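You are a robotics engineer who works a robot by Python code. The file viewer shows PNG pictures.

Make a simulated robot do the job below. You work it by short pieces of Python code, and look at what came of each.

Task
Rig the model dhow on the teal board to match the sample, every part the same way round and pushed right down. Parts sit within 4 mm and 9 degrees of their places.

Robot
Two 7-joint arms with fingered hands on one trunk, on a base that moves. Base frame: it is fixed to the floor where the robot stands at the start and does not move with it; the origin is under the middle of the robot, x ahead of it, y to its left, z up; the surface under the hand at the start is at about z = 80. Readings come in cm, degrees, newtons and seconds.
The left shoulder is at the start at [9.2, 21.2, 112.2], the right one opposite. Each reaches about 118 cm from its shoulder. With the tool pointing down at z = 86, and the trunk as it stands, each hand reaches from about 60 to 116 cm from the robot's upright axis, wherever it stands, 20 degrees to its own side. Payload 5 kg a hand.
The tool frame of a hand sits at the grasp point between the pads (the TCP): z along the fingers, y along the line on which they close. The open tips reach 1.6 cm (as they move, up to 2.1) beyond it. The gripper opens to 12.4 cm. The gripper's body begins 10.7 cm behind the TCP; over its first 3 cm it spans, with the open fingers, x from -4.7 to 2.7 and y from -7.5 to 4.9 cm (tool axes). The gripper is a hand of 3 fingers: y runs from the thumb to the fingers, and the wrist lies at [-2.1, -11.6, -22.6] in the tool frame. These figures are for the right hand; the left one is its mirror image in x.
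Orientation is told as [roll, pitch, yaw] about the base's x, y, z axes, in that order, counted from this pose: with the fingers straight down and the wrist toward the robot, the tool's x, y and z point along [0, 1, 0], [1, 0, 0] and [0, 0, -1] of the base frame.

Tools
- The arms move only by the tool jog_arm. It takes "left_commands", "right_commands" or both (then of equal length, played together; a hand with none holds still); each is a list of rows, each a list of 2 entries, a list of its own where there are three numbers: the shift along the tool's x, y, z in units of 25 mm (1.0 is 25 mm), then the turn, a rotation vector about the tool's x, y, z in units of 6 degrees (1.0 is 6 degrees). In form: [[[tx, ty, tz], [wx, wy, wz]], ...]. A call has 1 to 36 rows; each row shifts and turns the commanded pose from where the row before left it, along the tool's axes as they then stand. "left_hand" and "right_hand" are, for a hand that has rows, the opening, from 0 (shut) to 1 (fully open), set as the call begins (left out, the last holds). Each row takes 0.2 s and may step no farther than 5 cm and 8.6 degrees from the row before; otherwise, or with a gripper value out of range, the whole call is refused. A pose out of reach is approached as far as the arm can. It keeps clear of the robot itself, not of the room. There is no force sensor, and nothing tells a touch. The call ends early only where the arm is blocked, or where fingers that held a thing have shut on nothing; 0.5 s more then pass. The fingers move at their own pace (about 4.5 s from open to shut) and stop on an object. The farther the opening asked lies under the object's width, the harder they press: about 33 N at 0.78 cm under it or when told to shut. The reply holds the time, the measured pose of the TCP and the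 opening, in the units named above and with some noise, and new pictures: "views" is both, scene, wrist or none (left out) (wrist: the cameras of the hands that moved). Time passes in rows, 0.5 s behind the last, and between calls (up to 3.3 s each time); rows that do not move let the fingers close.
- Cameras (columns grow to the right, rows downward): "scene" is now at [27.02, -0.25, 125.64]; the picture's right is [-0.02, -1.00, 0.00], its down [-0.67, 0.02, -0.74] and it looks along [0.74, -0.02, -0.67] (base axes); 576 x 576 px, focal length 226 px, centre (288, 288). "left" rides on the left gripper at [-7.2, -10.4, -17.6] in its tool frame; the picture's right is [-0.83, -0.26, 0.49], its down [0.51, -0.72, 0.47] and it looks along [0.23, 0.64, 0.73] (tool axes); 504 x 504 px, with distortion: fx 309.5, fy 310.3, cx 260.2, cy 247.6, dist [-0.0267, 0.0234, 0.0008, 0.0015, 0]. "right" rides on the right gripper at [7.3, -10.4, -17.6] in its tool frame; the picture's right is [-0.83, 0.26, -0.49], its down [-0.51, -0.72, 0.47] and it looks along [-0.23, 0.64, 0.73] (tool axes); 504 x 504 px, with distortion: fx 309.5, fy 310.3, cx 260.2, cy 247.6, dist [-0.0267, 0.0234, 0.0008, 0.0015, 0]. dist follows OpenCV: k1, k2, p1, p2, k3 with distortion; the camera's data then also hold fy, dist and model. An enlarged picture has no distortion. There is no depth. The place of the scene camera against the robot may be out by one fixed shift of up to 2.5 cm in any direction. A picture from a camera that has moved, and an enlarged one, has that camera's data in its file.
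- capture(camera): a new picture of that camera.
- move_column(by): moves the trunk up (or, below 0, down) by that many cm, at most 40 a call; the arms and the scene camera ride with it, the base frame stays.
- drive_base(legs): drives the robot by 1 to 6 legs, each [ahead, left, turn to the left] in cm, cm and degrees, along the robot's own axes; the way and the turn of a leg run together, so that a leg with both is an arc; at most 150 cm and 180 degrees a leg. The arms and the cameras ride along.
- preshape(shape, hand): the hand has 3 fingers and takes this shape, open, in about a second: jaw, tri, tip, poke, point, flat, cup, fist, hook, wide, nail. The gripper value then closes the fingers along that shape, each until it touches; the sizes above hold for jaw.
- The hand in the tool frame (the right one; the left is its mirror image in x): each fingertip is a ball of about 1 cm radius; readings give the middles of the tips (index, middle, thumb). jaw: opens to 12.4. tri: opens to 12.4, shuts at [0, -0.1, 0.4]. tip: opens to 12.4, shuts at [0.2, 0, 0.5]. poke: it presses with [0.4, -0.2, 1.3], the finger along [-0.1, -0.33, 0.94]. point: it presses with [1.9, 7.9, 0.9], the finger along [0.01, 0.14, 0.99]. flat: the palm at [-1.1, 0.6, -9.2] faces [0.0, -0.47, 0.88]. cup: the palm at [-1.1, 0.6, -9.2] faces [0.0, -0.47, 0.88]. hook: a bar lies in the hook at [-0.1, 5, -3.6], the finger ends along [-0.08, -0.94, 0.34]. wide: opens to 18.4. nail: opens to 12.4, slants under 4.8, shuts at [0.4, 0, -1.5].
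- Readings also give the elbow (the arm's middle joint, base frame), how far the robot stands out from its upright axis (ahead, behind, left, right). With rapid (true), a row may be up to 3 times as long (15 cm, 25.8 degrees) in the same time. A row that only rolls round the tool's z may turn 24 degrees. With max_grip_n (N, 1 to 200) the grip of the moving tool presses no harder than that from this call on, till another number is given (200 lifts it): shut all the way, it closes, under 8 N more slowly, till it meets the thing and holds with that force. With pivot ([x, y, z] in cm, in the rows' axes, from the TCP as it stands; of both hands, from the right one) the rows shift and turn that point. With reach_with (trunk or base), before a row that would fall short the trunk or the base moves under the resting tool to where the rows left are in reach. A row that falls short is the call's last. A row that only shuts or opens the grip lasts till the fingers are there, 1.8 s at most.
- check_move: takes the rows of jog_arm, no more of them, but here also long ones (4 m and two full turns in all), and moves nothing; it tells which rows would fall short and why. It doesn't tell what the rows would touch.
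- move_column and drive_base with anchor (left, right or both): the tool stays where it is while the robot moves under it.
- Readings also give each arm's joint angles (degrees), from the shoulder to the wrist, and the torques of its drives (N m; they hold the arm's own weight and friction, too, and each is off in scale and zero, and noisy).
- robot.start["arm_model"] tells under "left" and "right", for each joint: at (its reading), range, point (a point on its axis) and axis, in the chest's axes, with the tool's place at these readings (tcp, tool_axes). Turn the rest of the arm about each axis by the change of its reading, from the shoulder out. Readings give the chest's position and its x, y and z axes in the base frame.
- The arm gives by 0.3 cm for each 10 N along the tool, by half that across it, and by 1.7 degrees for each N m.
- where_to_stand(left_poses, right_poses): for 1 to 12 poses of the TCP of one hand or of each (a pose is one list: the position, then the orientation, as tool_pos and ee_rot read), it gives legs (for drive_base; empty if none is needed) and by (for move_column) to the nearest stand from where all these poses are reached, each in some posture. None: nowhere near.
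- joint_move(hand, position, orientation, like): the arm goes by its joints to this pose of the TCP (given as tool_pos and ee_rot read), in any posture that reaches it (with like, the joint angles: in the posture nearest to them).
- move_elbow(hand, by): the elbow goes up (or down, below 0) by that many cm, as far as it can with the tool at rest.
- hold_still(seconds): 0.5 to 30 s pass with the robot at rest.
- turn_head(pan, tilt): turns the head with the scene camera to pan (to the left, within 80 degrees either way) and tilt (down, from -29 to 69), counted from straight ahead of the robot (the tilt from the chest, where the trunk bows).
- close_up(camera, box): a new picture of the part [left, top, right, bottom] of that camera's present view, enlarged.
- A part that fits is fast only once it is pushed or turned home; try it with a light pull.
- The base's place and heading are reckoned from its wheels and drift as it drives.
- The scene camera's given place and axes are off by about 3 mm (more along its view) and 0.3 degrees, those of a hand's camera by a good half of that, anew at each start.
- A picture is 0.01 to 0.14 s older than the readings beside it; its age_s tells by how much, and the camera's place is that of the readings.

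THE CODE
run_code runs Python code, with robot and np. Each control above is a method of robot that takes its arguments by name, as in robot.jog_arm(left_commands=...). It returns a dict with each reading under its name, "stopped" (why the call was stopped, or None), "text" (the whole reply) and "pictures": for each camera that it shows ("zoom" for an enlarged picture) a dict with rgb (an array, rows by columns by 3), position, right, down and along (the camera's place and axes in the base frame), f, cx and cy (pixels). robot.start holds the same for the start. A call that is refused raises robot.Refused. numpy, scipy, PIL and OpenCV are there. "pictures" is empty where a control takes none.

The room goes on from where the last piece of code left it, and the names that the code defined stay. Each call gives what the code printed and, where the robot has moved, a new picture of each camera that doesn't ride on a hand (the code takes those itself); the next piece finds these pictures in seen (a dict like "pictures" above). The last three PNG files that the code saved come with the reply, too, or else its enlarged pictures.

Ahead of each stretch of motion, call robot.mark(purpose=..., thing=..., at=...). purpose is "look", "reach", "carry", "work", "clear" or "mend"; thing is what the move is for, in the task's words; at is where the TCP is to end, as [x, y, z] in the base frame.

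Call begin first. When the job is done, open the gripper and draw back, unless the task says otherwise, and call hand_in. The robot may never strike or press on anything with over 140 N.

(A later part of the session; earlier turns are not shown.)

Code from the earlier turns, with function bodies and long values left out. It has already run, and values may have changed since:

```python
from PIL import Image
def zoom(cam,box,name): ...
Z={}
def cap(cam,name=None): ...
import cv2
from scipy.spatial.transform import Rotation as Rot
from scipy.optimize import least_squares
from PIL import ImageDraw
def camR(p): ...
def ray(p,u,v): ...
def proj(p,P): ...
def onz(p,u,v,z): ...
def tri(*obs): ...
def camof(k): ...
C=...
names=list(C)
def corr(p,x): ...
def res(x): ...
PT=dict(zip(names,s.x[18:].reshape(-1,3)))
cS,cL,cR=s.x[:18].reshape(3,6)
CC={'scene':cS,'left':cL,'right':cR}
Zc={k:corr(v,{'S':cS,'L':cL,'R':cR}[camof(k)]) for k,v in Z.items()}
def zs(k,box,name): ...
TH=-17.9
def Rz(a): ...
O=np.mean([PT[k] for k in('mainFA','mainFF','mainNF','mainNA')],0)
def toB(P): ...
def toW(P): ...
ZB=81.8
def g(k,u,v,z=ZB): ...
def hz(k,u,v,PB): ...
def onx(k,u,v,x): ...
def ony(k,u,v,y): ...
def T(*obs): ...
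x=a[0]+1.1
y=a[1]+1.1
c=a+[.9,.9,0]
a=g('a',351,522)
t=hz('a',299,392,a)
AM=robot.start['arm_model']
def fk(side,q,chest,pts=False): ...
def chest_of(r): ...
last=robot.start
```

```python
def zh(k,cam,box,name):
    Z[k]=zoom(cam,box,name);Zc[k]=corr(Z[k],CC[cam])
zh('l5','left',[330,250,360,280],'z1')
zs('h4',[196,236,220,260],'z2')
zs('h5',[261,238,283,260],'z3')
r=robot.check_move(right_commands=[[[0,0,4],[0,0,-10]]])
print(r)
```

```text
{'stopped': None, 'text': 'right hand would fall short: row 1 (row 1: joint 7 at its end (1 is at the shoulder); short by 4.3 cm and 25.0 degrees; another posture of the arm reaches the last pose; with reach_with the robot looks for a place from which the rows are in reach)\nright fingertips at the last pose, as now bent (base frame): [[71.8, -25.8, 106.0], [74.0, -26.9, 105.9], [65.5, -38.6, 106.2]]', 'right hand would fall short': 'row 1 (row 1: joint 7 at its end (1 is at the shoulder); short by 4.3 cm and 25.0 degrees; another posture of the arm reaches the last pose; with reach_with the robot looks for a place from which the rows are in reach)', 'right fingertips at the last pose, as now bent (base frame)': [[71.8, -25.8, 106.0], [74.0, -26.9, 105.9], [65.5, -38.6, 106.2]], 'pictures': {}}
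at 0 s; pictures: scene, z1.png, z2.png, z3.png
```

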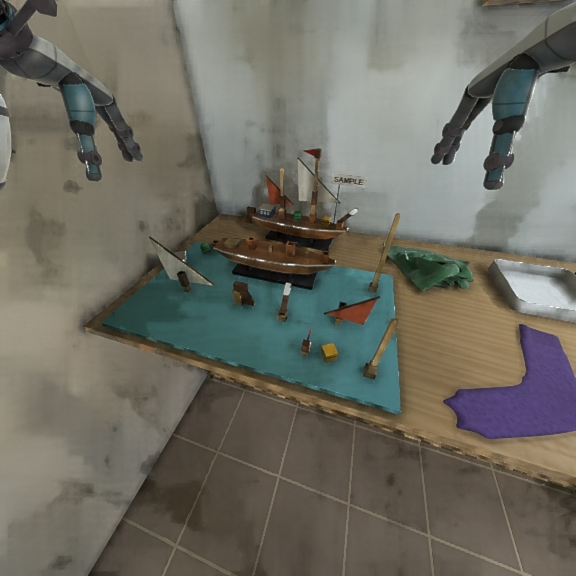

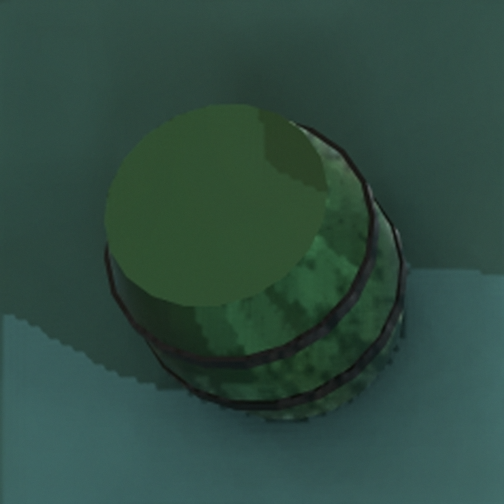

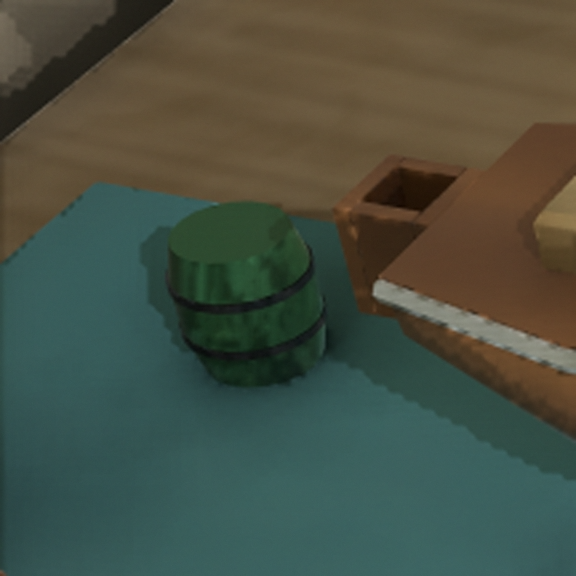

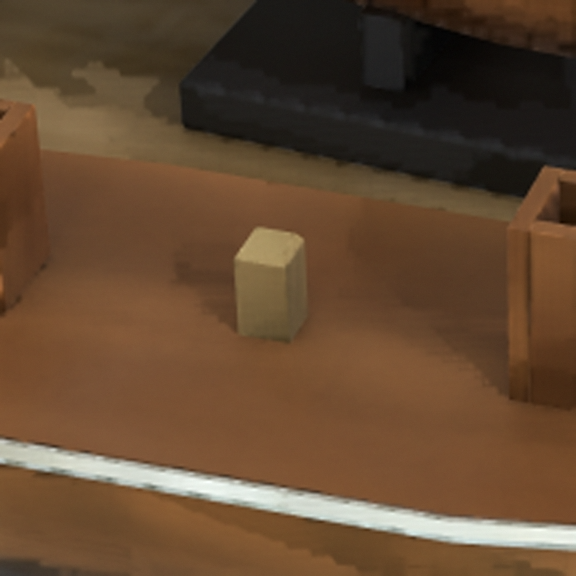

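```python
def rv(a,th): 
    K=np.array([[0,-a[2],a[1]],[a[2],0,-a[0]],[-a[1],a[0],0]]);return np.eye(3)+np.sin(th)*K+(1-np.cos(th))*K@K
def un(v): v=np.array(v,float);return v/np.linalg.norm(v)
def cr(a,b): return np.array([a[1]*b[2]-a[2]*b[1],a[2]*b[0]-a[0]*b[2],a[0]*b[1]-a[1]*b[0]])
def pk1(a,u,v):
    u=u-a*(a@u);v=v-a*(a@v);return np.arctan2(a@cr(u,v),u@v)
def dec3(R,a1,a2,a3):
    u=a3;v=R@a3;c=a1@a2
    al=(c*(a2@u)-a1@v)/(c*c-1);be=(c*(a1@v)-a2@u)/(c*c-1);n=cr(a1,a2)
    g2=max((1-al*al-be*be-2*al*be*c)/(n@n),0);out=[]
    for sg in(1,-1):
        z=al*a1+be*a2+sg*np.sqrt(g2)*n
        t2=pk1(a2,u,z);t1=pk1(a1,z,v);R3=(rv(a1,t1)@rv(a2,t2)).T@R
        w=un(cr(a3,a2));out.append(np.degrees([t1,t2,pk1(a3,w,R3@w)]))
    return out
def wrap(a): return (np.array(a)+180)%360-180
MD={}
for sd in AM:
    m=AM[sd];MD[sd]=dict(A=[un(a) for a in m['axis']],P=np.array(m['point']),at=np.array(m['at']),rg=np.array(m['range']),T=Rot.from_matrix(np.array(m['tool_axes']).T).as_matrix(),tcp=np.array(m['tcp']))
def ik(sd,pos,R,sw,chest):
    # sw: swivel, 0 = elbow straight out sideways, + = up
    m=MD[sd];cp,cR_=chest;A=m['A'];P=m['P']
    p=cR_.T@(pos-cp);Rt=cR_.T@R@m['T'].T
    S=P[1];W=p+Rt@(P[5]-m['tcp']);d=np.linalg.norm(W-S)
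    a=A[3];u=P[5]-P[3];v=S-P[3];up=u-a*(a@u);vp=v-a*(a@v);d2=d*d-(a@(u-v))**2
    c=(up@up+vp@vp-d2)/(2*np.linalg.norm(up)*np.linalg.norm(vp))
    if abs(c)>1: return []
    t0=pk1(a,up,vp);t4=min([np.radians(wrap(np.degrees(t0+s_*np.arccos(c)))) for s_ in(1,-1)],key=lambda t:abs(np.degrees(t)+m['at'][3]-90))
    R4=rv(a,t4);W0=P[3]+R4@u
    n0=un(W0-S);e0=un((P[3]-S)-n0*(n0@(P[3]-S)))
    n=un(W-S);zc=cR_.T@np.array([0,0,1.]);upv=un(zc-n*(n@zc));o=cr(upv,n)*(1 if sd=='left' else -1)
    e=np.cos(np.radians(sw))*o+np.sin(np.radians(sw))*upv
    Rs=np.c_[n,e,cr(n,e)]@np.c_[n0,e0,cr(n0,e0)].T
    sh=[wrap(t+m['at'][:3]) for t in dec3(Rs,*A[:3])]
    sh=max(sh,key=lambda q:min(np.min(q-m['rg'][:3,0]),np.min(m['rg'][:3,1]-q)))
    out=[]
    for t in dec3((Rs@R4).T@Rt,*A[4:]):
        q=np.r_[sh,np.degrees(t4)+m['at'][3],wrap(t+m['at'][4:])]
        out.append((q,min(np.min(q-m['rg'][:,0]),np.min(m['rg'][:,1]-q)),cp+cR_@(S+Rs@(P[3]-S)),cp+cR_@W))
    return sorted(out,key=lambda o:-o[0][5])
R00=np.array([[0,1,0],[1,0,0],[0,0,-1.]]).T
def ori(az,tilt=0,pitch=0): return Rot.from_euler('xyz',[tilt,pitch,az+TH],degrees=True).as_matrix()@R00
ch=chest_of(last)
for sd in('left','right'):
    for sw in(-50,-40,-30,-20): print(sd,sw,[(o[0].round(0),o[2].round(0)) for o in ik(sd,np.array(last[sd+'_tool_pos']),R00,sw,ch)][0 if sd=='right' else 1])
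def fmap(sd,PB,tilts,ch,br,azs=range(-180,180,30)):
    print(sd,PB,'branch',br)
    for t in tilts:
        s_=''
        for az in azs:
            ok=[sw for sw in range(-50,71,10) for o in ik(sd,toW(PB),ori(az,t),sw,ch)[br:br+1] if o[1]>3 and o[2][2]>92]
            s_+=f' {az}:'+(f'[{min(ok)},{max(ok)}]' if ok else '--')
        print('  tilt',t,s_)
for br in(0,1):
    fmap('right',[-14,-17,87],[-60,-35,0,35,60],ch,br,[-180,-90,0,90]);fmap('right',[0,12,110],[-60,-35,0,35,60],ch,br,[-180,-90,0,90])
    fmap('left',[-14,-17,87],[-60,-35,0,35,60],ch,br,[-180,-90,0,90]);fmap('left',[0,12,110],[-60,-35,0,35,60],ch,br,[-180,-90,0,90])
```

```text
left -50 (array([ 105.,   40.,  -25.,  101.,   51., -113.,   28.]), array([ 46.,  51., 103.]))
left -40 (array([ 110.,   46.,  -35.,  101.,   59., -106.,   33.]), array([ 43.,  54., 106.]))
left -30 (array([117.,  52., -47., 101.,  66., -99.,  37.]), array([ 41.,  57., 111.]))
left -20 (array([128.,  56., -62., 101.,  72., -92.,  40.]), array([ 38.,  59., 115.]))
right -50 (array([ 102.,   46.,  -20.,  113., -120.,  119., -145.]), array([ 42., -54., 103.]))
right -40 (array([ 108.,   53.,  -30.,  113., -114.,  112., -141.]), array([ 39., -58., 106.]))
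right -30 (array([ 116.,   59.,  -43.,  113., -108.,  104., -137.]), array([ 36., -61., 111.]))
right -20 (array([ 130.,   64.,  -61.,  113., -102.,   95., -135.]), array([ 33., -63., 116.]))
right [-14, -17, 87] branch 0
  tilt -60  -180:[-20,50] -90:-- 0:[40,50] 90:--
  tilt -35  -180:[-30,40] -90:[40,50] 0:[20,50] 90:[-20,30]
  tilt 0  -180:[-10,40] -90:[20,50] 0:[-20,40] 90:[-30,50]
  tilt 35  -180:[20,50] -90:[30,50] 0:[-20,30] 90:[-30,40]
  tilt 60  -180:-- -90:[40,50] 0:[-10,60] 90:[-20,40]
right [0, 12, 110] branch 0
  tilt -60  -180:[-50,50] -90:-- 0:[50,50] 90:[-50,40]
  tilt -35  -180:[-40,50] -90:-- 0:[20,70] 90:[-50,-10]
  tilt 0  -180:-- -90:-- 0:[-30,50] 90:[-50,50]
  tilt 35  -180:-- -90:[40,70] 0:[-50,40] 90:[-50,50]
  tilt 60  -180:-- -90:[50,70] 0:[-40,40] 90:--
left [-14, -17, 87] branch 0
  tilt -60  -180:-- -90:[-30,50] 0:[-10,40] 90:[30,50]
  tilt -35  -180:-- -90:[-40,50] 0:[-20,40] 90:[20,60]
  tilt 0  -180:[0,60] -90:[-30,60] 0:[-30,50] 90:[20,70]
  tilt 35  -180:[-30,50] -90:[-20,40] 0:[10,60] 90:[50,50]
  tilt 60  -180:[-30,50] -90:[-20,50] 0:[30,50] 90:--
left [0, 12, 110] branch 0
  tilt -60  -180:-- -90:-- 0:[-50,40] 90:[-10,40]
  tilt -35  -180:-- -90:-- 0:[-50,30] 90:[0,40]
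  tilt 0  -180:-- -90:[-40,50] 0:[-50,30] 90:[20,50]
  tilt 35  -180:-- -90:[-50,30] 0:[-30,40] 90:--
  tilt 60  -180:-- -90:[-50,40] 0:[-10,50] 90:--
right [-14, -17, 87] branch 1
  tilt -60  -180:[-20,10] -90:-- 0:[40,50] 90:--
  tilt -35  -180:[-30,30] -90:[40,50] 0:[20,50] 90:[-20,50]
  tilt 0  -180:[-10,40] -90:-- 0:[-20,40] 90:[-30,40]
  tilt 35  -180:[20,50] -90:[30,50] 0:[-20,40] 90:[-30,20]
  tilt 60  -180:-- -90:[40,50] 0:[-10,60] 90:[-20,10]
right [0, 12, 110] branch 1
  tilt -60  -180:[-50,0] -90:-- 0:[50,50] 90:[-50,40]
  tilt -35  -180:[-40,10] -90:-- 0:[20,70] 90:[-50,40]
  tilt 0  -180:-- -90:-- 0:[-30,50] 90:[-50,40]
  tilt 35  -180:-- -90:-- 0:[-50,40] 90:[-50,20]
  tilt 60  -180:-- -90:[50,70] 0:[-40,30] 90:--
left [-14, -17, 87] branch 1
  tilt -60  -180:-- -90:[-30,10] 0:[-10,40] 90:[30,50]
  tilt -35  -180:-- -90:[-40,20] 0:[-20,40] 90:[20,60]
  tilt 0  -180:[0,50] -90:[-30,40] 0:[-30,50] 90:[20,70]
  tilt 35  -180:[-30,30] -90:[-20,50] 0:[10,60] 90:[50,50]
  tilt 60  -180:[-30,0] -90:[-20,50] 0:[30,50] 90:--
left [0, 12, 110] branch 1
  tilt -60  -180:-- -90:-- 0:[-50,40] 90:[-40,10]
  tilt -35  -180:-- -90:-- 0:[-50,30] 90:[0,40]
  tilt 0  -180:-- -90:[-40,30] 0:[-50,30] 90:[20,50]
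  tilt 35  -180:-- -90:[-50,30] 0:[-40,40] 90:--
  tilt 60  -180:-- -90:[-50,40] 0:[-50,50] 90:--
at 0 s; pictures: none, as the robot has not moved
```

```python
def Rof(r,sd): return Rot.from_euler('xyz',r[sd+'_ee_rot'],degrees=True).as_matrix()@R00
def rows_of(p0,R0,poses):
    rows=[]
    for p,R in poses:
        rows.append([(R0.T@(p-p0)/2.5).tolist(),(np.degrees(Rot.from_matrix(R0.T@R).as_rotvec())/6).tolist()]);p0,R0=p,R
    return rows
def chk(sd,wps):
    poses=[(toW(w[0]),ori(*w[1:])) for w in wps]
    r=robot.check_move(**{sd+'_commands':rows_of(np.array(last[sd+'_tool_pos']),Rof(last,sd),poses)})
    return r['text'].split('\n')[0]
print(chk('right',[([-14,-17,95],0,0),([-14,-17,88],-45,0),([-14,-17,88],-90,0)]))
print(chk('right',[([-14,-17,95],0,0),([-14,-17,88],-45,0),([-14,-17,88],-90,0),([-14,-17,88],-135,15),([-14,-17,88],-180,35)]))
print(chk('left',[([-15,9,95],0,0),([-15,9,88],45,0),([-15,9,88],90,0),([-5,20,95],0,0),([0,25,92],-90,0)]))
print(chk('left',[([-15,9,95],0,0),([-15,9,88],-90,0),([-15,9,88],-180,0),([-5,20,95],-90,0),([0,25,92],0,0)]))
print(chk('right',[([-26,-32,100],0,40),([-26,-25,94],0,80),([-26,-25,105],0,80),([0,12,108],0,80)]))
print(robot.where_to_stand(left_poses=[list(toW([-4.8,37.1,84]))+[20,0,31+TH],list(toW([0,18.5,92]))+[20,0,-90+TH]])['text'])
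print(robot.where_to_stand(left_poses=[[60,30,165,0,-90,0]])['text'])
```

```text
every row is in reach
every row is in reach
every row is in reach
every row is in reach
right hand would fall short: row 1, 2, 3, 4 (row 1: joint 4 at its end (1 is at the shoulder); short by 6.5 cm and 10.0 degrees; another posture of the arm reaches the last pose; with reach_with the robot looks for a place from which the rows are in reach)
legs: [[7.5, 0.0, 0.0]]
by: 0.0
legs: []
by: 0.0
at 0 s; pictures: scene
```

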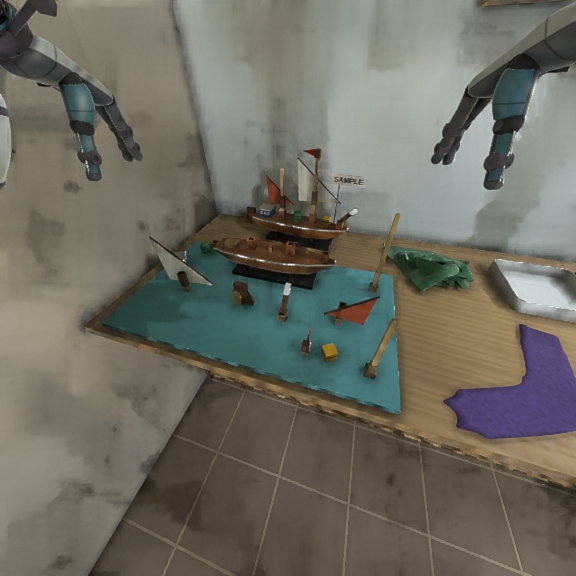

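```python
def seg(a,b,ra,rb,n): return [list(np.array(a)*(1-t)+np.array(b)*t)+[ra*(1-t)+rb*t] for t in np.linspace(0,1,n)]
def hand_sph(sd,w):
    zt=0.5+0.6*np.sin(np.pi*min(w,12.4)/12.4);S=[]
    for x in(0.85,-1.6):
        pip=(x*1.1,3.9+w*0.2,-3.9-w*0.04)
        S+=seg((x,w/2+1,zt),pip,1.0,1.3,6)+seg(pip,(x*1.1,3.6,-8.5),1.3,1.5,4)
    mid=(0,-3.3-w*0.22,-5.2)
    S+=seg((0,-w/2-1.1,zt-.1),mid,1.05,1.6,6)+seg(mid,(0.3,-4.2,-11.5),1.7,2.3,5)
    for dx in(-1.7,0,1.7): S+=seg((-0.8+dx,2.8,-9),(-1.9+dx*.5,-6.5,-15.9),1.7,2.3,6)
    S+=[[-2.1,-8.3,-18.2,3.8],[-2.1,-11.6,-22.6,5],[7.3,-11.2,-18.6,3],[3.5,-10,-19,2]]
    S=np.array(S,float)
    if sd=='left':S[:,0]*=-1
    return S
def draw_hand(p,r,name):
    im=Image.fromarray(p['rgb']).copy();d=ImageDraw.Draw(im)
    for sd in('left','right'):
        S=hand_sph(sd,r[sd+'_width']);W=S[:,:3]@Rof(r,sd).T+r[sd+'_tool_pos'];uv=proj(p,W);dz=(W-p['position'])@p['along']
        for (u,v),rr,z in zip(uv,S[:,3],dz):
            if z>3: q=rr*p['f']/z;d.ellipse([u-q,v-q,u+q,v+q],outline=(255,255,0))
        for u,v in proj(p,np.array(r[sd+'_fingertips'])@Rof(r,sd).T+r[sd+'_tool_pos']): d.ellipse([u-2,v-2,u+2,v+2],fill=(255,0,0))
    im.save(name+'.png')
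draw_hand(Zc['hl'],last,'z1');draw_hand(Zc['hr'],last,'z2');draw_hand(Zc['L0'],last,'z3')
```

```text
at 0 s; pictures: z1.png, z2.png, z3.png
```

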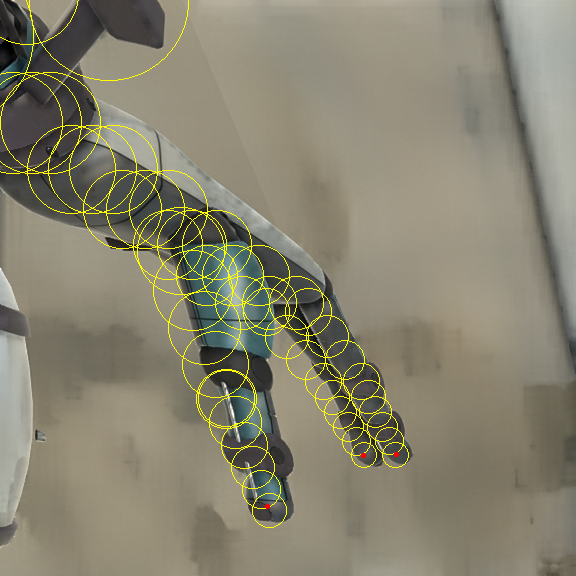

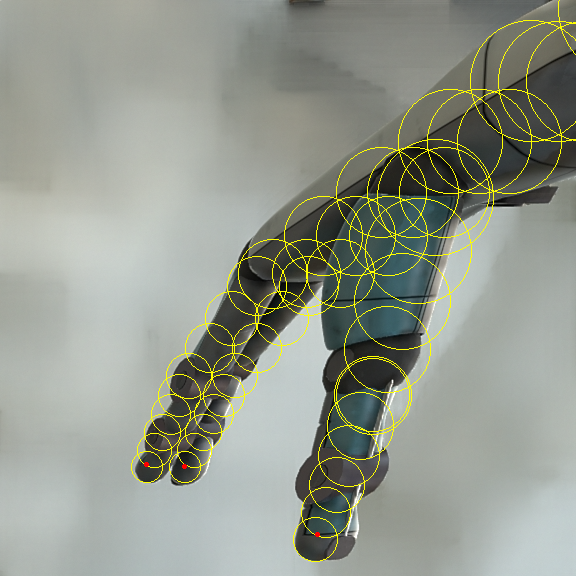

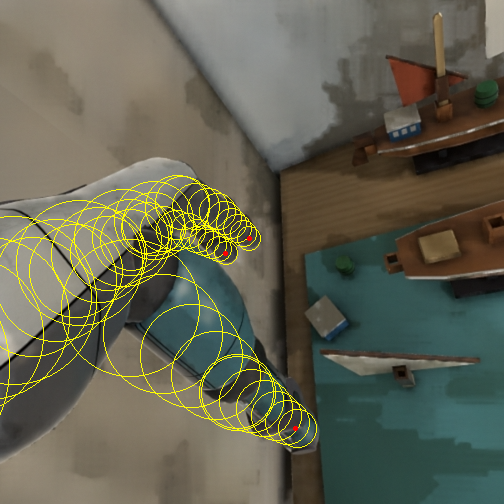

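```python
from scipy.spatial import cKDTree
ZB=81.7;ZD=89.85
def boxp(c,h,st=0.4):
    ax=[np.linspace(-k,k,max(2,int(2*k/st)+2)) for k in h];G=np.stack(np.meshgrid(*ax),-1).reshape(-1,3)
    return G[(np.abs(np.abs(G)-h)<1e-6).any(1)]+c
def trip(a,b,c,n=35):
    return np.array([np.array(a)*i/n+np.array(b)*j/n+np.array(c)*(n-i-j)/n for i in range(n+1) for j in range(n+1-i)])
def linep(a,b,h): return np.vstack([boxp(np.array(a)*(1-t)+np.array(b)*t,[h]*3,2*h) for t in np.linspace(0,1,30)])
SH={ # part shapes as they stand on the boat, origin at the foot of the axis
'barrel':boxp([0,0,1.5],[1.15,1.15,1.5]),'crate':boxp([0,0,1.3],[1.3,1.3,1.3]),'cabin':boxp([0,0,1.65],[2.35,2.7,1.65]),
'rudder':np.vstack([boxp([0,1.15,2.9],[.8,1.75,.9]),boxp([0,0,1],[.6,.6,1]),boxp([0,2.9,-.4],[.4,1.4,2.4])]),
'bowsprit':np.vstack([boxp([0,0,1.3],[.6,.6,1.3]),linep([0,0,2.8],[0,-4.7,7.1],.55)]),
'mizzen':boxp([0,0,8.7],[.55,.55,8.7]),'main':boxp([0,0,11.7],[.55,.55,11.7]),
'white':np.vstack([boxp([0,0,2.25],[.83,.83,2.25]),trip([1.15,7.1,13.7],[1.15,-8.9,1.3],[1.15,6.2,1.1]),linep([1.15,7.1,13.7],[1.15,-8.9,1.3],.25)]),
'red':np.vstack([boxp([0,0,2.25],[.83,.83,2.25]),trip([1.15,7,10.1],[1.15,-4,1.2],[1.15,5.5,1.0]),linep([1.15,7,10.1],[1.15,-4,1.2],.25)]),
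'flag':np.vstack([boxp([0,0,1.1],[.85,.85,1.1]),trip([0,.85,2.2],[0,.85,.2],[0,5,1.2],10)])}
POS={'barrel':([4.23,32.74,ZB],0),'crate':([-24.6,-16.15,ZB],31),'cabin':([-4.75,37.1,ZB],121),'rudder':([-15,10,ZB+3.2],180),'bowsprit':([-17,-3,ZB],90),
'mizzen':([-26,-25,ZB],0),'main':([1,-25,ZB],0),'white':([-15,27,ZB+2],0),'red':([-14,-17,ZB+2],180),'flag':([-25,-11,ZB+1.1],-90)}
GOAL={'barrel':[0,6,ZD],'crate':[0,-5,ZD],'cabin':[0,18.5,ZD],'rudder':[0,24.55,ZD-2],'bowsprit':[0,-10,ZD+.3],'mizzen':[0,12,ZD],'main':[0,0,ZD],'white':[0,0,ZD+6.5],'red':[0,12,ZD+3.7],'flag':[0,0,ZD+21.5]}
xx,yy=np.meshgrid(np.arange(-34,40,.7),np.arange(-80,47,.7));ww,zz=np.meshgrid(np.arange(-110,40,1.),np.arange(75,160,1.));y2,z2_=np.meshgrid(np.arange(-80,48,1.5),np.arange(80,160,1.5))
FIX={'table':np.c_[xx.ravel(),yy.ravel(),np.full(xx.size,ZB)],'wall':np.vstack([np.c_[ww.ravel(),np.full(ww.size,47.),zz.ravel()],np.c_[np.full(y2.size,38.),y2.ravel(),z2_.ravel()]]),
'hull':np.vstack([boxp([0,5.2,87.85],[4.7,18.3,2]),boxp([0,0,91.6],[1.1,1.1,1.8]),boxp([0,12,91.4],[1.1,1.1,1.6]),boxp([0,-10,91],[1.1,1.1,1.2]),boxp([0,24.55,88.85],[1.1,1.1,1]),boxp([0,6,90.8],[.5,.5,.9]),boxp([0,-5,90.8],[.5,.5,.9]),boxp([0,18.5,90.4],[1.85,2.15,.6])]),
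'sample':np.vstack([boxp([25,3,87],[6,23,6],1),boxp([25.5,4,102],[2.5,15,11],1),boxp([33,-10,100],[2,8,6],1)]),'clutter':boxp([10,-60,83],[18,26,3],1)}
FT={k:cKDTree(v) for k,v in FIX.items()}
def place_pts(k,pos): return SH[k]@Rz(pos[k][1]).T+pos[k][0]
def clear(sd,states,w,pos,skip=(),held=None,extra=None):
    # states: rows of (x,y,z,az,tilt,pitch) in the board frame
    tr=dict(FT);tr.update({k:cKDTree(place_pts(k,pos)) for k in pos if k not in skip});S=hand_sph(sd,w);out={}
    for s_ in states:
        RB=Rz(-TH)@ori(*s_[3:]);Wp=S[:,:3]@RB.T+s_[:3]
        for k,t in tr.items():
            out[k]=min(out.get(k,99),float((t.query(Wp)[0]-S[:,3]).min()))
            if held is not None: out['held-'+k]=min(out.get('held-'+k,99),float(t.query(held[::3]@RB.T+s_[:3],distance_upper_bound=6)[0].min()))
    return {k:round(v,1) for k,v in out.items() if v<4}
def armclear(sd,s_,ch,pos,br,skip=()):
    tr=dict(FT);tr.update({k:cKDTree(place_pts(k,pos)) for k in pos if k not in skip})
    sol=[(sw,o) for sw in range(-50,71,10) for o in ik(sd,toW(s_[:3]),ori(*s_[3:]),sw,ch)[br:br+1] if o[1]>3]
    if not sol: return 'NO IK'
    sw,o=sol[0];E,W=toB(o[2]),toB(o[3]);A=np.array(seg(E,W,7,4.5,15))
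    c={k:round(float((t.query(A[:,:3])[0]-A[:,3]).min()),1) for k,t in tr.items()}
    return (sw,sol[-1][0]),o[0].round(0),{k:v for k,v in c.items() if v<5}
chp=(ch[0]+[-3,-13,0],ch[1])
PLAN=[('barrel','left',[0,0,2.4],20,-20,0,5),('cabin','left',[0,0,2.6],31,-90,20,7.5),('rudder','left',[0,.8,3.6],-180,0,0,4),('mizzen','left',[0,0,13],0,0,-80,4),
('bowsprit','left',[0,-2,5.5],90,0,-30,4),('crate','right',[0,0,2.4],31,0,0,5),('red','right',[0,0,2.8],-180,0,40,4),('main','right',[0,0,14],0,0,80,4),('white','right',[0,0,2.8],0,0,50,4),('flag','right',[0,0,1.8],-90,0,20,4)]
pos=dict(POS)
for k,sd,off,a0,a1,t,w in PLAN:
    br=1 if sd=='left' else 0
    s0=np.r_[Rz(pos[k][1])@off+pos[k][0],a0,t,0];s1=np.r_[np.array(off)+GOAL[k],a1,t,0]
    print(k,sd)
    for s_ in(s0,s1): print('   ',clear(sd,[s_],w,pos,[k]),armclear(sd,s_,chp,pos,br,[k]))
    if k in('red','white'): s1[2]+=18;print('    top',armclear(sd,s1,chp,pos,br,[k]))
    pos[k]=(GOAL[k],0)
```

```text
barrel left
    {'table': 0.4, 'hull': 3.8} ((-50, 40), array([ 93.,  31., -28.,  64.,  37., -75.,  10.]), {'white': 3.1})
    {'hull': 0.3} ((-50, 40), array([ 91.,  27., -31.,  88.,  55., -88.,  -4.]), {})
cabin left
    {'table': 0.3, 'white': 3.6} ((-50, 40), array([ 85.,  33., -25.,  79.,  14., -89.,  15.]), {})
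    {'hull': -0.7} ((-50, 30), array([100.,  30., -31.,  62.,  85., -99., -93.]), {})
rudder left
    {} ((20, 40), array([ 138.,   32., -114.,   78.,  120., -110., -154.]), {})
    {'hull': 0.2, 'cabin': 2.4} ((-50, 40), array([ 92.,  34., -26.,  77.,  50., -84.,  -2.]), {})
mizzen left
    {} ((-50, 40), array([ 51.,  34., -26., 133.,  73., -46.,  61.]), {})
    {'white': 2.3} ((-50, 50), array([ 88.,  35., -24.,  67., 116., -70.,  20.]), {'white': 1.3})
bowsprit left
    {'table': 2.8} ((10, 10), array([ 130.,   36., -105.,  125.,   50., -106.,  169.]), {})
    {'hull': 1.6} ((-50, 40), array([ 89.,  22., -34.,  97.,  59., -82.,  39.]), {})
crate right
    {'table': 0.3, 'red': 2.9, 'flag': 1.3} ((-40, 50), array([  80.,   27.,  -53.,  135., -151.,  108., -123.]), {'table': -5.8})
    {'hull': 0.3, 'bowsprit': 3.0} ((-40, 60), array([  99.,   12.,  -52.,   92., -157.,  109., -115.]), {'red': 4.2})
red right
    {'table': 2.0, 'hull': 3.5, 'flag': 3.7} ((40, 50), array([ 138.,    3., -129.,   67.,  -35.,  109.,   81.]), {'hull': 4.6})
    {'hull': 1.5, 'barrel': 3.8, 'cabin': 2.9, 'mizzen': 1.5} ((-50, 60), array([  93.,    5.,  -46.,   88., -158.,   79.,  -96.]), {'table': 1.1})
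    top ((-50, 50), array([ 108.,    1.,  -40.,   84., -151.,   89.,  -98.]), {})
main right
    {} ((-50, 50), array([  54.,   37.,  -12.,  115., -123.,   40., -105.]), {'table': -6.0})
    {'bowsprit': 4.0} ((-50, 40), array([  79.,   22.,  -38.,  107., -154.,   46.,  -76.]), {'table': -6.5})
white right
    {'table': 2.0} ((-10, 60), array([ 110.,    1.,  -89.,   86., -159.,   62.,  -45.]), {})
    {'hull': 3.3, 'main': 1.5} ((-50, 50), array([  87.,   18.,  -39.,  104., -151.,   75.,  -93.]), {'table': -2.7})
    top ((-50, 30), array([ 103.,   15.,  -36.,  100., -142.,   87.,  -93.]), {})
flag right
    {'table': 0.4} ((20, 70), array([ 135.,    4., -109.,  107.,  -82.,  111.,   34.]), {})
    {'main': 1.5} ((-50, 40), array([ 109.,    5.,  -38.,   89., -151.,  109., -111.]), {})
at 0 s; pictures: none, as the robot has not moved
```

```python
def show(r,sd=None):
    for k in r:
        if k in('pictures','text'):continue
        if sd and k.startswith('right' if sd=='left' else 'left'):continue
        print(k,r[k])
robot.mark(purpose='reach',thing='barrel',at=toW([4.23,32.74,84.2]).round(1).tolist())
last=robot.drive_base(legs=[[-3,-13,0]])
show(last)
```

```text
stopped None
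clock 2.0
left_tool_pos [75.69, 18.29, 114.83]
left_ee_rot [-0.1, 0.0, 0.0]
left_width 12.36
left_shape jaw
left_fingertips [[-0.93, 7.09, 0.47], [1.61, 7.06, 0.49], [0.02, -7.25, 0.2]]
left_joint angles [103.5, 37.4, -21.5, 100.6, 48.0, -115.2, 26.0]
left_joint torques [37.34, 6.4, 11.16, 5.02, -0.41, 1.16, -0.19]
left_elbow [43.49, 35.97, 101.46]
right_tool_pos [66.01, -45.6, 116.29]
right_ee_rot [-0.1, 0.0, 0.0]
right_width 12.36
right_shape jaw
right_fingertips [[0.95, 7.12, 0.36], [-1.61, 7.22, 0.47], [0.04, -7.25, 0.2]]
right_joint angles [111.4, 56.4, -35.9, 113.2, -110.4, 107.5, -139.0]
right_joint torques [35.66, 9.15, 14.62, -2.38, -0.91, -1.52, 0.11]
right_elbow [34.41, -73.52, 108.62]
trunk travel left (down, up) [-31.2, 25.1]
robot x, y, heading [-2.79, -13.32, 0.3]
stands out [88.2, 29.1, 58.7, 69.4]
chest position [4.51, -13.23, 113.22]
chest axes [[0.8249, -0.0009, -0.5653], [0.0003, 1.0, -0.0012], [0.5653, 0.0008, 0.8249]]
head pan, tilt [-1.4, 42.2]
at 2 s; pictures: scene
```

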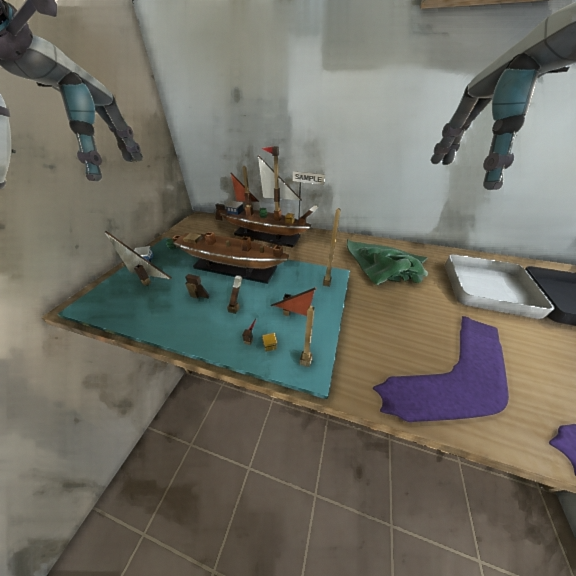

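```python
def wbox(c,h,yaw=0,R=None):
    R=Rz(yaw) if R is None else R
    V=np.array([[sx*h[0],sy*h[1],sz*h[2]] for sz in(-1,1) for sx,sy in((-1,-1),(1,-1),(1,1),(-1,1))])@R.T+c
    return [(V[a],V[b]) for a,b in[(0,1),(1,2),(2,3),(3,0),(4,5),(5,6),(6,7),(7,4),(0,4),(1,5),(2,6),(3,7)]]
def wcol(x,y,z0,z1,hx,hy=None,yaw=0): return wbox([x,y,(z0+z1)/2],[hx,hx if hy is None else hy,(z1-z0)/2],yaw)
def hullwire(): return wcol(0,0,ZD,ZD+3.55,1.09)+wcol(0,12,ZD,ZD+3.2,1.09)+wcol(0,-10,ZD,ZD+2.35,1.09)+wcol(0,24.55,ZD-2,ZD,1.09)+wcol(0,6,ZD,ZD+1.6,.5)+wcol(0,-5,ZD,ZD+1.6,.5)+wcol(0,18.5,ZD,ZD+1.,1.8,2.15)
def look(cam,c,size,name=None,wire=None,key=None):
    p=corr(cap(cam),CC[cam]);W=toW(c);u,v=proj(p,W)[0];h=size/2*p['f']/((W-p['position'])@p['along']);N=p['rgb'].shape[0]
    h=min(max(h,8),N/2);u=min(max(u,h),N-h);v=min(max(v,h),N-h)
    z=robot.close_up(camera=cam,box=[int(round(u-h)),int(round(v-h)),int(round(u+h)),int(round(v+h))])['pictures']['zoom']
    key=key or name;Z[key]=z;Zc[key]=corr(z,CC[cam]);Zc[key]['cam']=cam
    if name: draw(key,wire,name)
    return Zc[key]
def draw(key,wire,name):
    p=Zc[key];im=np.ascontiguousarray(p['rgb']).copy()
    im=(255*(im/255.)**0.75).astype(np.uint8)
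    for a,b in (wire or []):
        uv=proj(p,toW(np.array([a,b])))-0.5
        if np.abs(uv).max()<5000: cv2.line(im,tuple(int(k) for k in uv[0]*16),tuple(int(k) for k in uv[1]*16),(255,255,0),1,cv2.LINE_AA,4)
    Image.fromarray(im).save(name+'.png')
look('scene',[0,18,90],18,'z1',key='t1');look('scene',[0,-3,90],20,'z2',key='t2');look('left',[0,17,90],20,'z3',key='l6');
```

```text
at 2 s; pictures: z1.png, z2.png, z3.png
```

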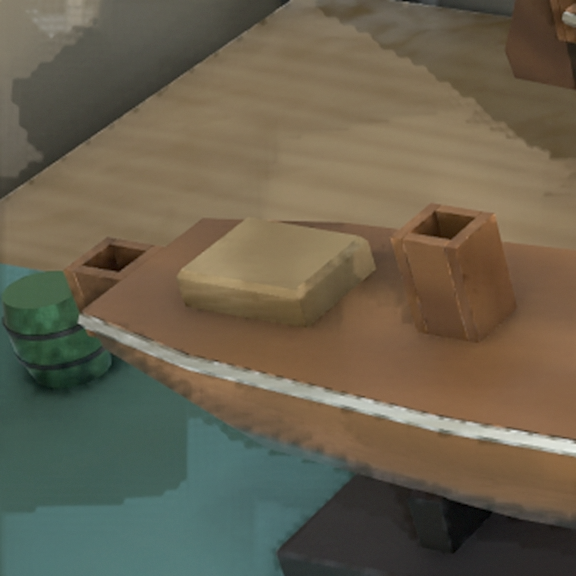

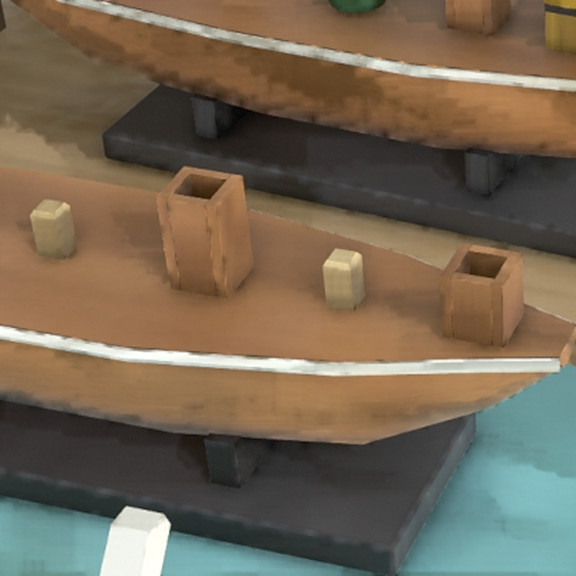

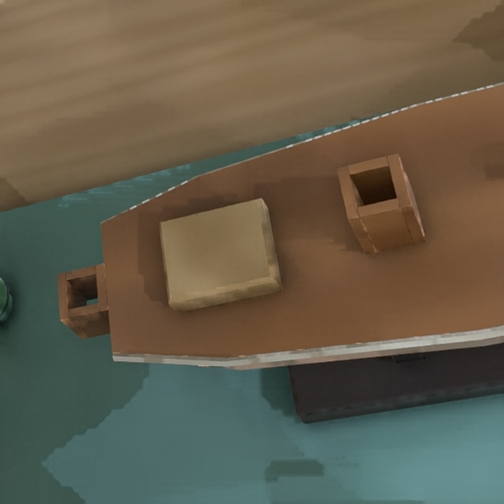

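```python
look('left',[0,4,90],16,'z1',key='l7');look('left',[-1,35,84],17,'z2',key='l8');look('scene',[-1,35,84],17,'z3',key='t3');
```

```text
at 2 s; pictures: z1.png, z2.png, z3.png
```

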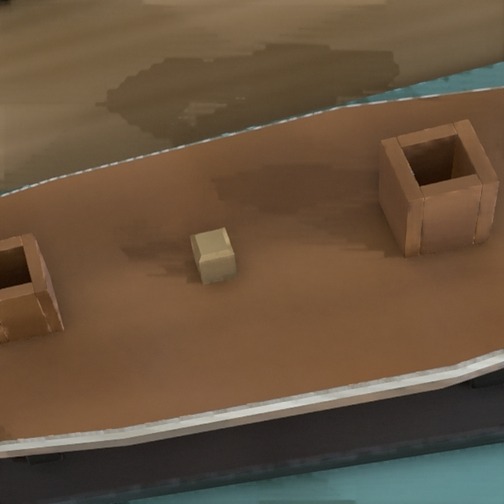

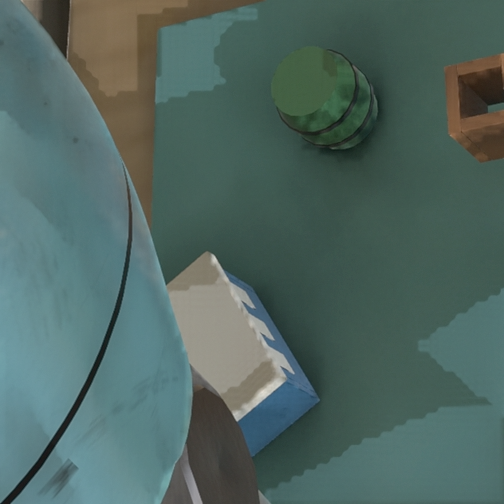

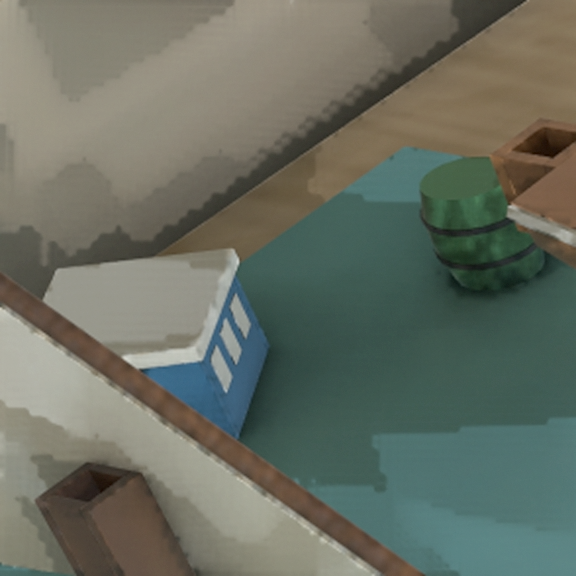

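```python
def add(k,**kw):
    for n,(u,v) in kw.items(): C.setdefault(n,[]).append((k,u,v))
add('t1',sternF=(202,218),sternN=(82,316),rudFA=(108,238),rudNA=(64,270),cabNFb=(306,326),cabNAb=(187,306),mizFA=(430,204),mizNA=(391,238),mizNF=(453,248),mizFF=(495,213),mizNAb=(418,331),mizNFb=(477,341),baseNA=(279,549))
add('t2',mainFA=(183,166),mainFF=(243,175),mainNF=(218,206),mainNA=(157,197),mainNFb=(227,297),bowFA=(459,244),bowFF=(523,252),bowNF=(506,287),bowNA=(442,277),bowNFb=(504,347),tipN=(561,360))
add('l6',sternF=(102,222),sternN=(112,353),rudFA=(59,271),rudNA=(60,320),cabNFb=(281,291),mizFA=(338,167),mizFF=(399,154),mizNF=(412,203),mizNA=(348,217),mizNAb=(365,254),mizNFb=(426,240),baseNA=(298,413))
add('l7',mainFA=(380,140),mainFF=(468,119),mainNF=(499,180),mainNA=(408,202),mainNFb=(488,239))
add('l8',bar=(306,80),cF=(209,251),cN=(287,376),bFL=(160,28),cNb=(320,400));add('t3',bar=(461,180),cF=(236,248),cN=(198,351),cL=(57,269),bFL=(406,146),cNb=(238,440))
add('a',bar=(464,183),cF=(329,223));add('l1',bar=(225,117),cF=(150,252),cN=(232,351),cL=(60,327))
STAND={k:0 for k in Z};STAND.update({k:1 for k in('t1','t2','t3','l6','l7','l8')})
CAMK={k:{'S':'scene','L':'left','R':'right'}[camof(k)] for k in Z}
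def corr(p,x):  # correction in the camera's own axes
    q=dict(p);M=camR(p).T;q['position']=np.array(p['position'])+M@x[:3];M=M@Rot.from_rotvec(np.radians(x[3:6])).as_matrix()
    q['right'],q['down'],q['along']=M.T;return q
MODEL={}
for n,y in(('main',0),('miz',12),('bow',-10)):
    for c_,sx,sy in(('FA',1,1),('FF',1,-1),('NF',-1,-1),('NA',-1,1)): MODEL[n+c_]=np.array([sx*1.09,y+sy*1.09])
PB={n:toB(tri(*[(Zc[k],u,v) for k,u,v in C[n]])[0]) for n in C}
xb=np.r_[camR(Z['S0'])@cS[:3],np.zeros(15),O[:2],TH,O[:2],TH]
def bundle():
    global xb,PB,O,TH,CC
    names=list(C);obs={}
    for i,n in enumerate(names):
        if n not in PB: PB[n]=toB(tri(*[(Zc[k],u,v) for k,u,v in C[n]])[0])
        for k,u,v in C[n]: obs.setdefault(k,[]).append((i,u,v))
    obs={k:np.array(v) for k,v in obs.items()}
    def res(x):
        cs={'scene':x[:6],'left':x[6:12],'right':x[12:18]};st=x[18:24].reshape(2,3);X=x[24:].reshape(-1,3);r=[]
        for k,o in obs.items():
            s_=st[STAND.get(k,1)];W=X[o[:,0].astype(int)]@Rz(s_[2]).T+[s_[0],s_[1],0]
            r.append(((proj(corr(Z[k],cs[CAMK.get(k) or Zc[k]['cam']]),W)-o[:,1:])/2.).ravel())
        r+=[(X[i,:2]-MODEL[n])/.05 for i,n in enumerate(names) if n in MODEL]
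        r+=[x[:3]/1.5,x[3:6]/.3,x[6:18]/.17]
        return np.concatenate(r)
    s=least_squares(res,np.r_[xb,np.array([PB[n] for n in names]).ravel()],loss='soft_l1')
    xb=s.x[:24];PB=dict(zip(names,s.x[24:].reshape(-1,3)));O=np.r_[xb[21:23],0];TH=xb[23]
    CC={'scene':xb[:6],'left':xb[6:12],'right':xb[12:18]}
    for k in Z:
        cam=CAMK.get(k) or Zc[k]['cam'];q=corr(Z[k],CC[cam]);q['cam']=cam
        if STAND.get(k,1)==0:
            R=Rz(TH-xb[20]);q['position']=R@(q['position']-np.r_[xb[18:20],0])+O
            for a in('right','down','along'):q[a]=R@q[a]
        Zc[k]=q
    print(xb.reshape(4,6),np.abs(s.fun).max(),s.fun.std())
bundle()
for n in PB: print(n,PB[n])
draw('t1',hullwire(),'z1');draw('l6',hullwire(),'z2');look('right',[1,-25,92],26,'z3',wcol(1,-25,ZB,ZB+2,1.09)+wcol(1,-25,ZB+6.5,ZB+23,.5),key='r4');
```

```text
[[  1.89  -1.34  -0.14   0.03  -0.1   -0.4 ]
 [ -0.02  -0.03  -0.03   0.12   0.01  -0.05]
 [ -0.05   0.03   0.03  -0.25   0.01  -0.03]
 [ 83.08  -4.04 -18.21  83.    -4.25 -18.39]] 2.4912865939565734 0.5323279168719107
sternF [ 2.98 23.56 89.73]
sternN [-3.05 23.57 89.55]
rudFA [ 1.12 25.69 89.61]
rudNA [-1.08 25.69 89.69]
cabNFb [-1.87 16.39 89.79]
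cabNAb [-1.87 20.65 89.71]
mizFA [ 1.09 13.08 92.92]
mizNA [-1.05 13.09 92.99]
mizNAb [-1.11 13.1  89.82]
baseNA [-4.35 17.88 82.88]
mainFA [ 1.09  1.1  93.4 ]
mainFF [ 1.1  -1.08 93.43]
mainNF [-1.09 -1.09 93.45]
mainNA [-1.08  1.08 93.39]
mainNFb [-1.01 -1.08 89.85]
bowFA [ 1.08 -8.89 92.22]
bowFF [  1.09 -11.08  92.29]
bowNF [ -1.09 -11.11  92.3 ]
bowNA [-1.08 -8.94 92.23]
bowNFb [ -1.04 -11.13  89.94]
tipF [  1.18 -13.07  89.7 ]
tipN [ -1.09 -13.1   89.78]
smiz [ 25.7   10.79 105.71]
scNA [24.37 20.18 91.34]
scNF [23.64 14.81 91.55]
scFA [29.08 19.82 91.3 ]
bFL [ 9.87 40.98 81.42]
bFR [  9.72 -30.94  81.95]
mastTop [  1.09 -24.93 105.19]
mizNF [-1.1  10.92 92.99]
mizFF [ 1.07 10.92 92.96]
mizNFb [-1.15 10.93 89.92]
bar [ 4.13 32.79 84.74]
cF [-1.18 36.56 84.72]
cN [-5.8  33.77 84.63]
cNb [-5.68 34.09 81.44]
cL [-3.67 40.7  84.71]
at 2 s; pictures: z1.png, z2.png, z3.png
```

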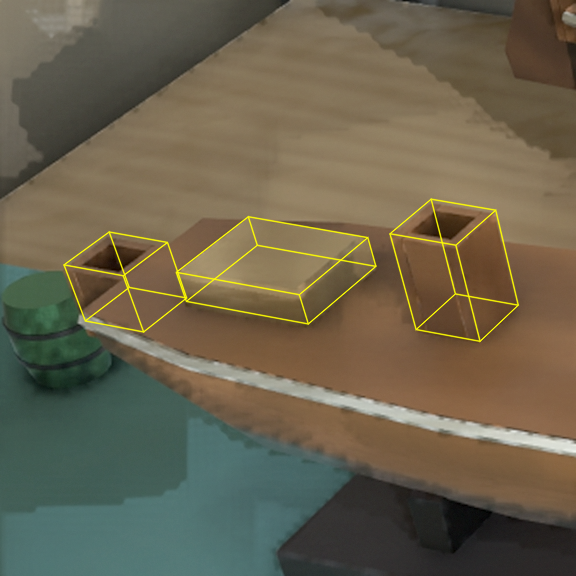

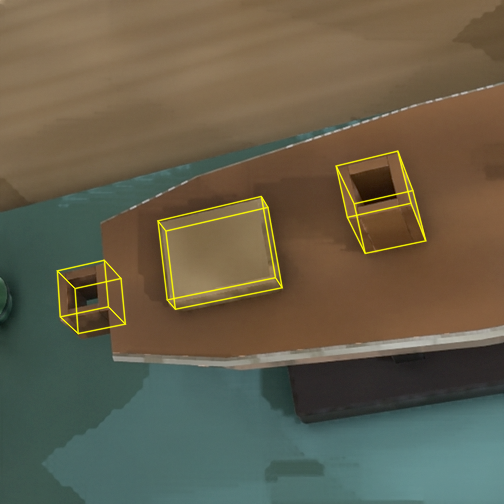

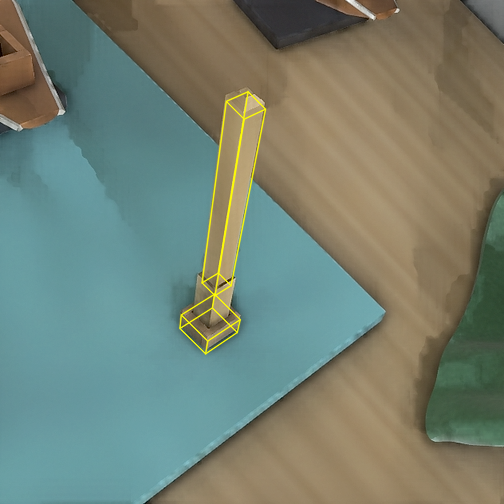

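```python
add('r4',bFR=(385,313),mastTop=(247,97))
LEV=[['sternF','rudFA','rudNA','cabNFb','cabNAb','mizNAb','mainNFb','bowNFb','mizNFb'],['bFL','bFR','cNb']]+[[n+c_ for c_ in('FA','FF','NF','NA')] for n in('main','miz','bow')]
def bundle():
    global xb,PB,O,TH,CC
    names=list(C);obs={}
    for i,n in enumerate(names):
        if n not in PB: PB[n]=toB(tri(*[(Zc[k],u,v) for k,u,v in C[n]])[0])
        for k,u,v in C[n]: obs.setdefault(k,[]).append((i,u,v))
    obs={k:np.array(v) for k,v in obs.items()};lev=[[names.index(n) for n in L] for L in LEV]
    def res(x):
        cs={'scene':x[:6],'left':x[6:12],'right':x[12:18]};st=x[18:24].reshape(2,3);X=x[24:].reshape(-1,3);r=[]
        for k,o in obs.items():
            s_=st[STAND.get(k,1)];W=X[o[:,0].astype(int)]@Rz(s_[2]).T+[s_[0],s_[1],0]
            r.append(((proj(corr(Z[k],cs[CAMK.get(k) or Zc[k]['cam']]),W)-o[:,1:])/2.).ravel())
        r+=[(X[i,:2]-MODEL[n])/.05 for i,n in enumerate(names) if n in MODEL]
        r+=[(X[L,2]-X[L,2].mean())/.03 for L in lev]
        r+=[x[:3]/1.5,x[3:6]/.3,x[6:18]/.17]
        return np.concatenate(r)
    s=least_squares(res,np.r_[xb,np.array([PB[n] for n in names]).ravel()],loss='soft_l1',f_scale=2)
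    xb=s.x[:24];PB=dict(zip(names,s.x[24:].reshape(-1,3)));O=np.r_[xb[21:23],0];TH=xb[23]
    CC={'scene':xb[:6],'left':xb[6:12],'right':xb[12:18]}
    for k in Z:
        cam=CAMK.get(k) or Zc[k]['cam'];q=corr(Z[k],CC[cam]);q['cam']=cam
        if STAND.get(k,1)==0:
            R=Rz(TH-xb[20]);q['position']=R@(q['position']-np.r_[xb[18:20],0])+O
            for a in('right','down','along'):q[a]=R@q[a]
        Zc[k]=q
    print(xb.reshape(4,6),np.abs(s.fun).max(),s.fun.std())
bundle()
print({n:PB[n].round(2).tolist() for n in PB})
CMD={sd:np.r_[toB(last[sd+'_tool_pos']),-TH,0,0] for sd in('left','right')}
def mkpath(s0,wps,v=3.5,w=7.5,blend=3.0):
    P=[np.array(s0,float)]+[np.r_[np.array(x,float),np.zeros(6-len(x))] for x in wps]
    def ln(a,b): return max(np.linalg.norm(b[:3]-a[:3])/v,np.linalg.norm(b[3:]-a[3:])/w,1e-6)
    D=[P[0]]
    for i in range(1,len(P)):
        if i<len(P)-1:
            fa=min(.45,blend/v/ln(P[i-1],P[i]));fb=min(.45,blend/v/ln(P[i],P[i+1]))
            A=P[i]+(P[i-1]-P[i])*fa;B=P[i]+(P[i+1]-P[i])*fb
            D+=[A*(1-t)**2+2*P[i]*t*(1-t)+B*t*t for t in np.linspace(0,1,12)]
        else: D.append(P[i])
    D=np.array(D);S=np.r_[0,np.cumsum([ln(a,b) for a,b in zip(D[:-1],D[1:])])]
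    n=1
    while True:
        i=np.arange(n);sp=np.minimum(1,np.minimum((i+1)/3,(n-i)/4))
        if sp.sum()>=S[-1]:break
        n+=1
    t=np.cumsum(sp)/sp.sum()*S[-1]
    return np.array([np.interp(t,S,D[:,j]) for j in range(6)]).T
def pose(s_): return toW(s_[:3]),ori(*s_[3:])
def rows_for(sd,st): return rows_of(*pose(CMD[sd]),[pose(s_) for s_ in st])
def meas(sd,r=None):
    r=r or last;e=r[sd+'_ee_rot'];return np.r_[toB(r[sd+'_tool_pos']),CMD[sd][3]+wrap(e[2]-TH-CMD[sd][3]),e[0],e[1]]
LOG=[]
def report(sd):
    print(sd,'t',last['clock'],'stop',last['stopped'],'cmd',CMD[sd],'err',meas(sd)-CMD[sd],'w',last[sd+'_width'])
    print('   tips',last[sd+'_fingertips'],'elbow',toB(last[sd+'_elbow']).round(0),'chest',last['chest position'])
    print('   q',last[sd+'_joint angles'],'tq',last[sd+'_joint torques'])
def test(sd,wps,w,skip=(),held=None,**kw):
    st=mkpath(CMD[sd],wps,**kw)
    print(len(st),'rows;',robot.check_move(**{sd+'_commands':rows_for(sd,st if len(st)<=36 else st[::-1][::2][::-1])})['text'].split('\n')[0],clear(sd,st,w,POS,skip,held))
def go(sd,wps,open_=None,grip=None,wait=0,quiet=False,**kw):
    global last
    st=mkpath(CMD[sd],wps,**kw) if len(wps) else np.zeros((0,6))
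    if wait: st=np.vstack([st]+[st[-1] if len(st) else CMD[sd]]*wait)
    while len(st):
        a={sd+'_commands':rows_for(sd,st[:36])}
        if open_ is not None:a[sd+'_hand']=float(open_)/12.4
        if grip is not None:a['max_grip_n']=grip
        last=robot.jog_arm(**a);CMD[sd]=st[:36][-1].copy();st=st[36:];LOG.append((sd,CMD[sd].copy(),last))
        if last['stopped']: print(last['text']);report(sd);raise RuntimeError(last['stopped'])
    if not quiet: report(sd)
test('left',[[2.5,32,103,15],[4.1,33.1,91,15]],6,skip=['barrel'])
```

```text
[[  1.96  -1.24  -0.07   0.14  -0.22  -0.29]
 [ -0.06  -0.05  -0.05   0.13  -0.03  -0.03]
 [ -0.07   0.06   0.05  -0.16   0.01  -0.  ]
 [ 83.12  -4.   -18.11  83.06  -4.21 -18.29]] 2.5562886443218247 0.5489951384198403
{'sternF': [2.98, 23.54, 89.83], 'sternN': [-3.03, 23.57, 89.63], 'rudFA': [1.04, 25.62, 89.81], 'rudNA': [-1.09, 25.67, 89.82], 'cabNFb': [-1.84, 16.4, 89.83], 'cabNAb': [-1.88, 20.64, 89.82], 'mizFA': [1.07, 13.08, 93.0], 'mizNA': [-1.04, 13.09, 93.01], 'mizNAb': [-1.08, 13.11, 89.84], 'baseNA': [-4.35, 17.9, 82.96], 'mainFA': [1.08, 1.09, 93.41], 'mainFF': [1.1, -1.09, 93.42], 'mainNF': [-1.08, -1.09, 93.42], 'mainNA': [-1.09, 1.07, 93.41], 'mainNFb': [-1.01, -1.07, 89.83], 'bowFA': [1.06, -8.89, 92.21], 'bowFF': [1.1, -11.07, 92.22], 'bowNF': [-1.08, -11.1, 92.23], 'bowNA': [-1.09, -8.94, 92.21], 'bowNFb': [-1.0, -11.1, 89.84], 'tipF': [1.2, -13.06, 89.63], 'tipN': [-1.09, -13.08, 89.73], 'smiz': [25.71, 10.73, 105.76], 'scNA': [24.4, 20.15, 91.4], 'scNF': [23.66, 14.78, 91.6], 'scFA': [29.13, 19.77, 91.36], 'bFL': [9.82, 40.88, 81.66], 'bFR': [9.84, -30.94, 81.67], 'mastTop': [1.05, -24.95, 105.11], 'mizNF': [-1.1, 10.93, 93.02], 'mizFF': [1.07, 10.91, 93.01], 'mizNFb': [-1.06, 10.98, 89.84], 'bar': [4.16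, 32.77, 84.86], 'cF': [-1.18, 36.53, 84.88], 'cN': [-5.79, 33.76, 84.78], 'cNb': [-5.71, 34.03, 81.66], 'cL': [-3.66, 40.68, 84.89]}
13 rows; every row is in reach {}
at 2 s; pictures: scene
```

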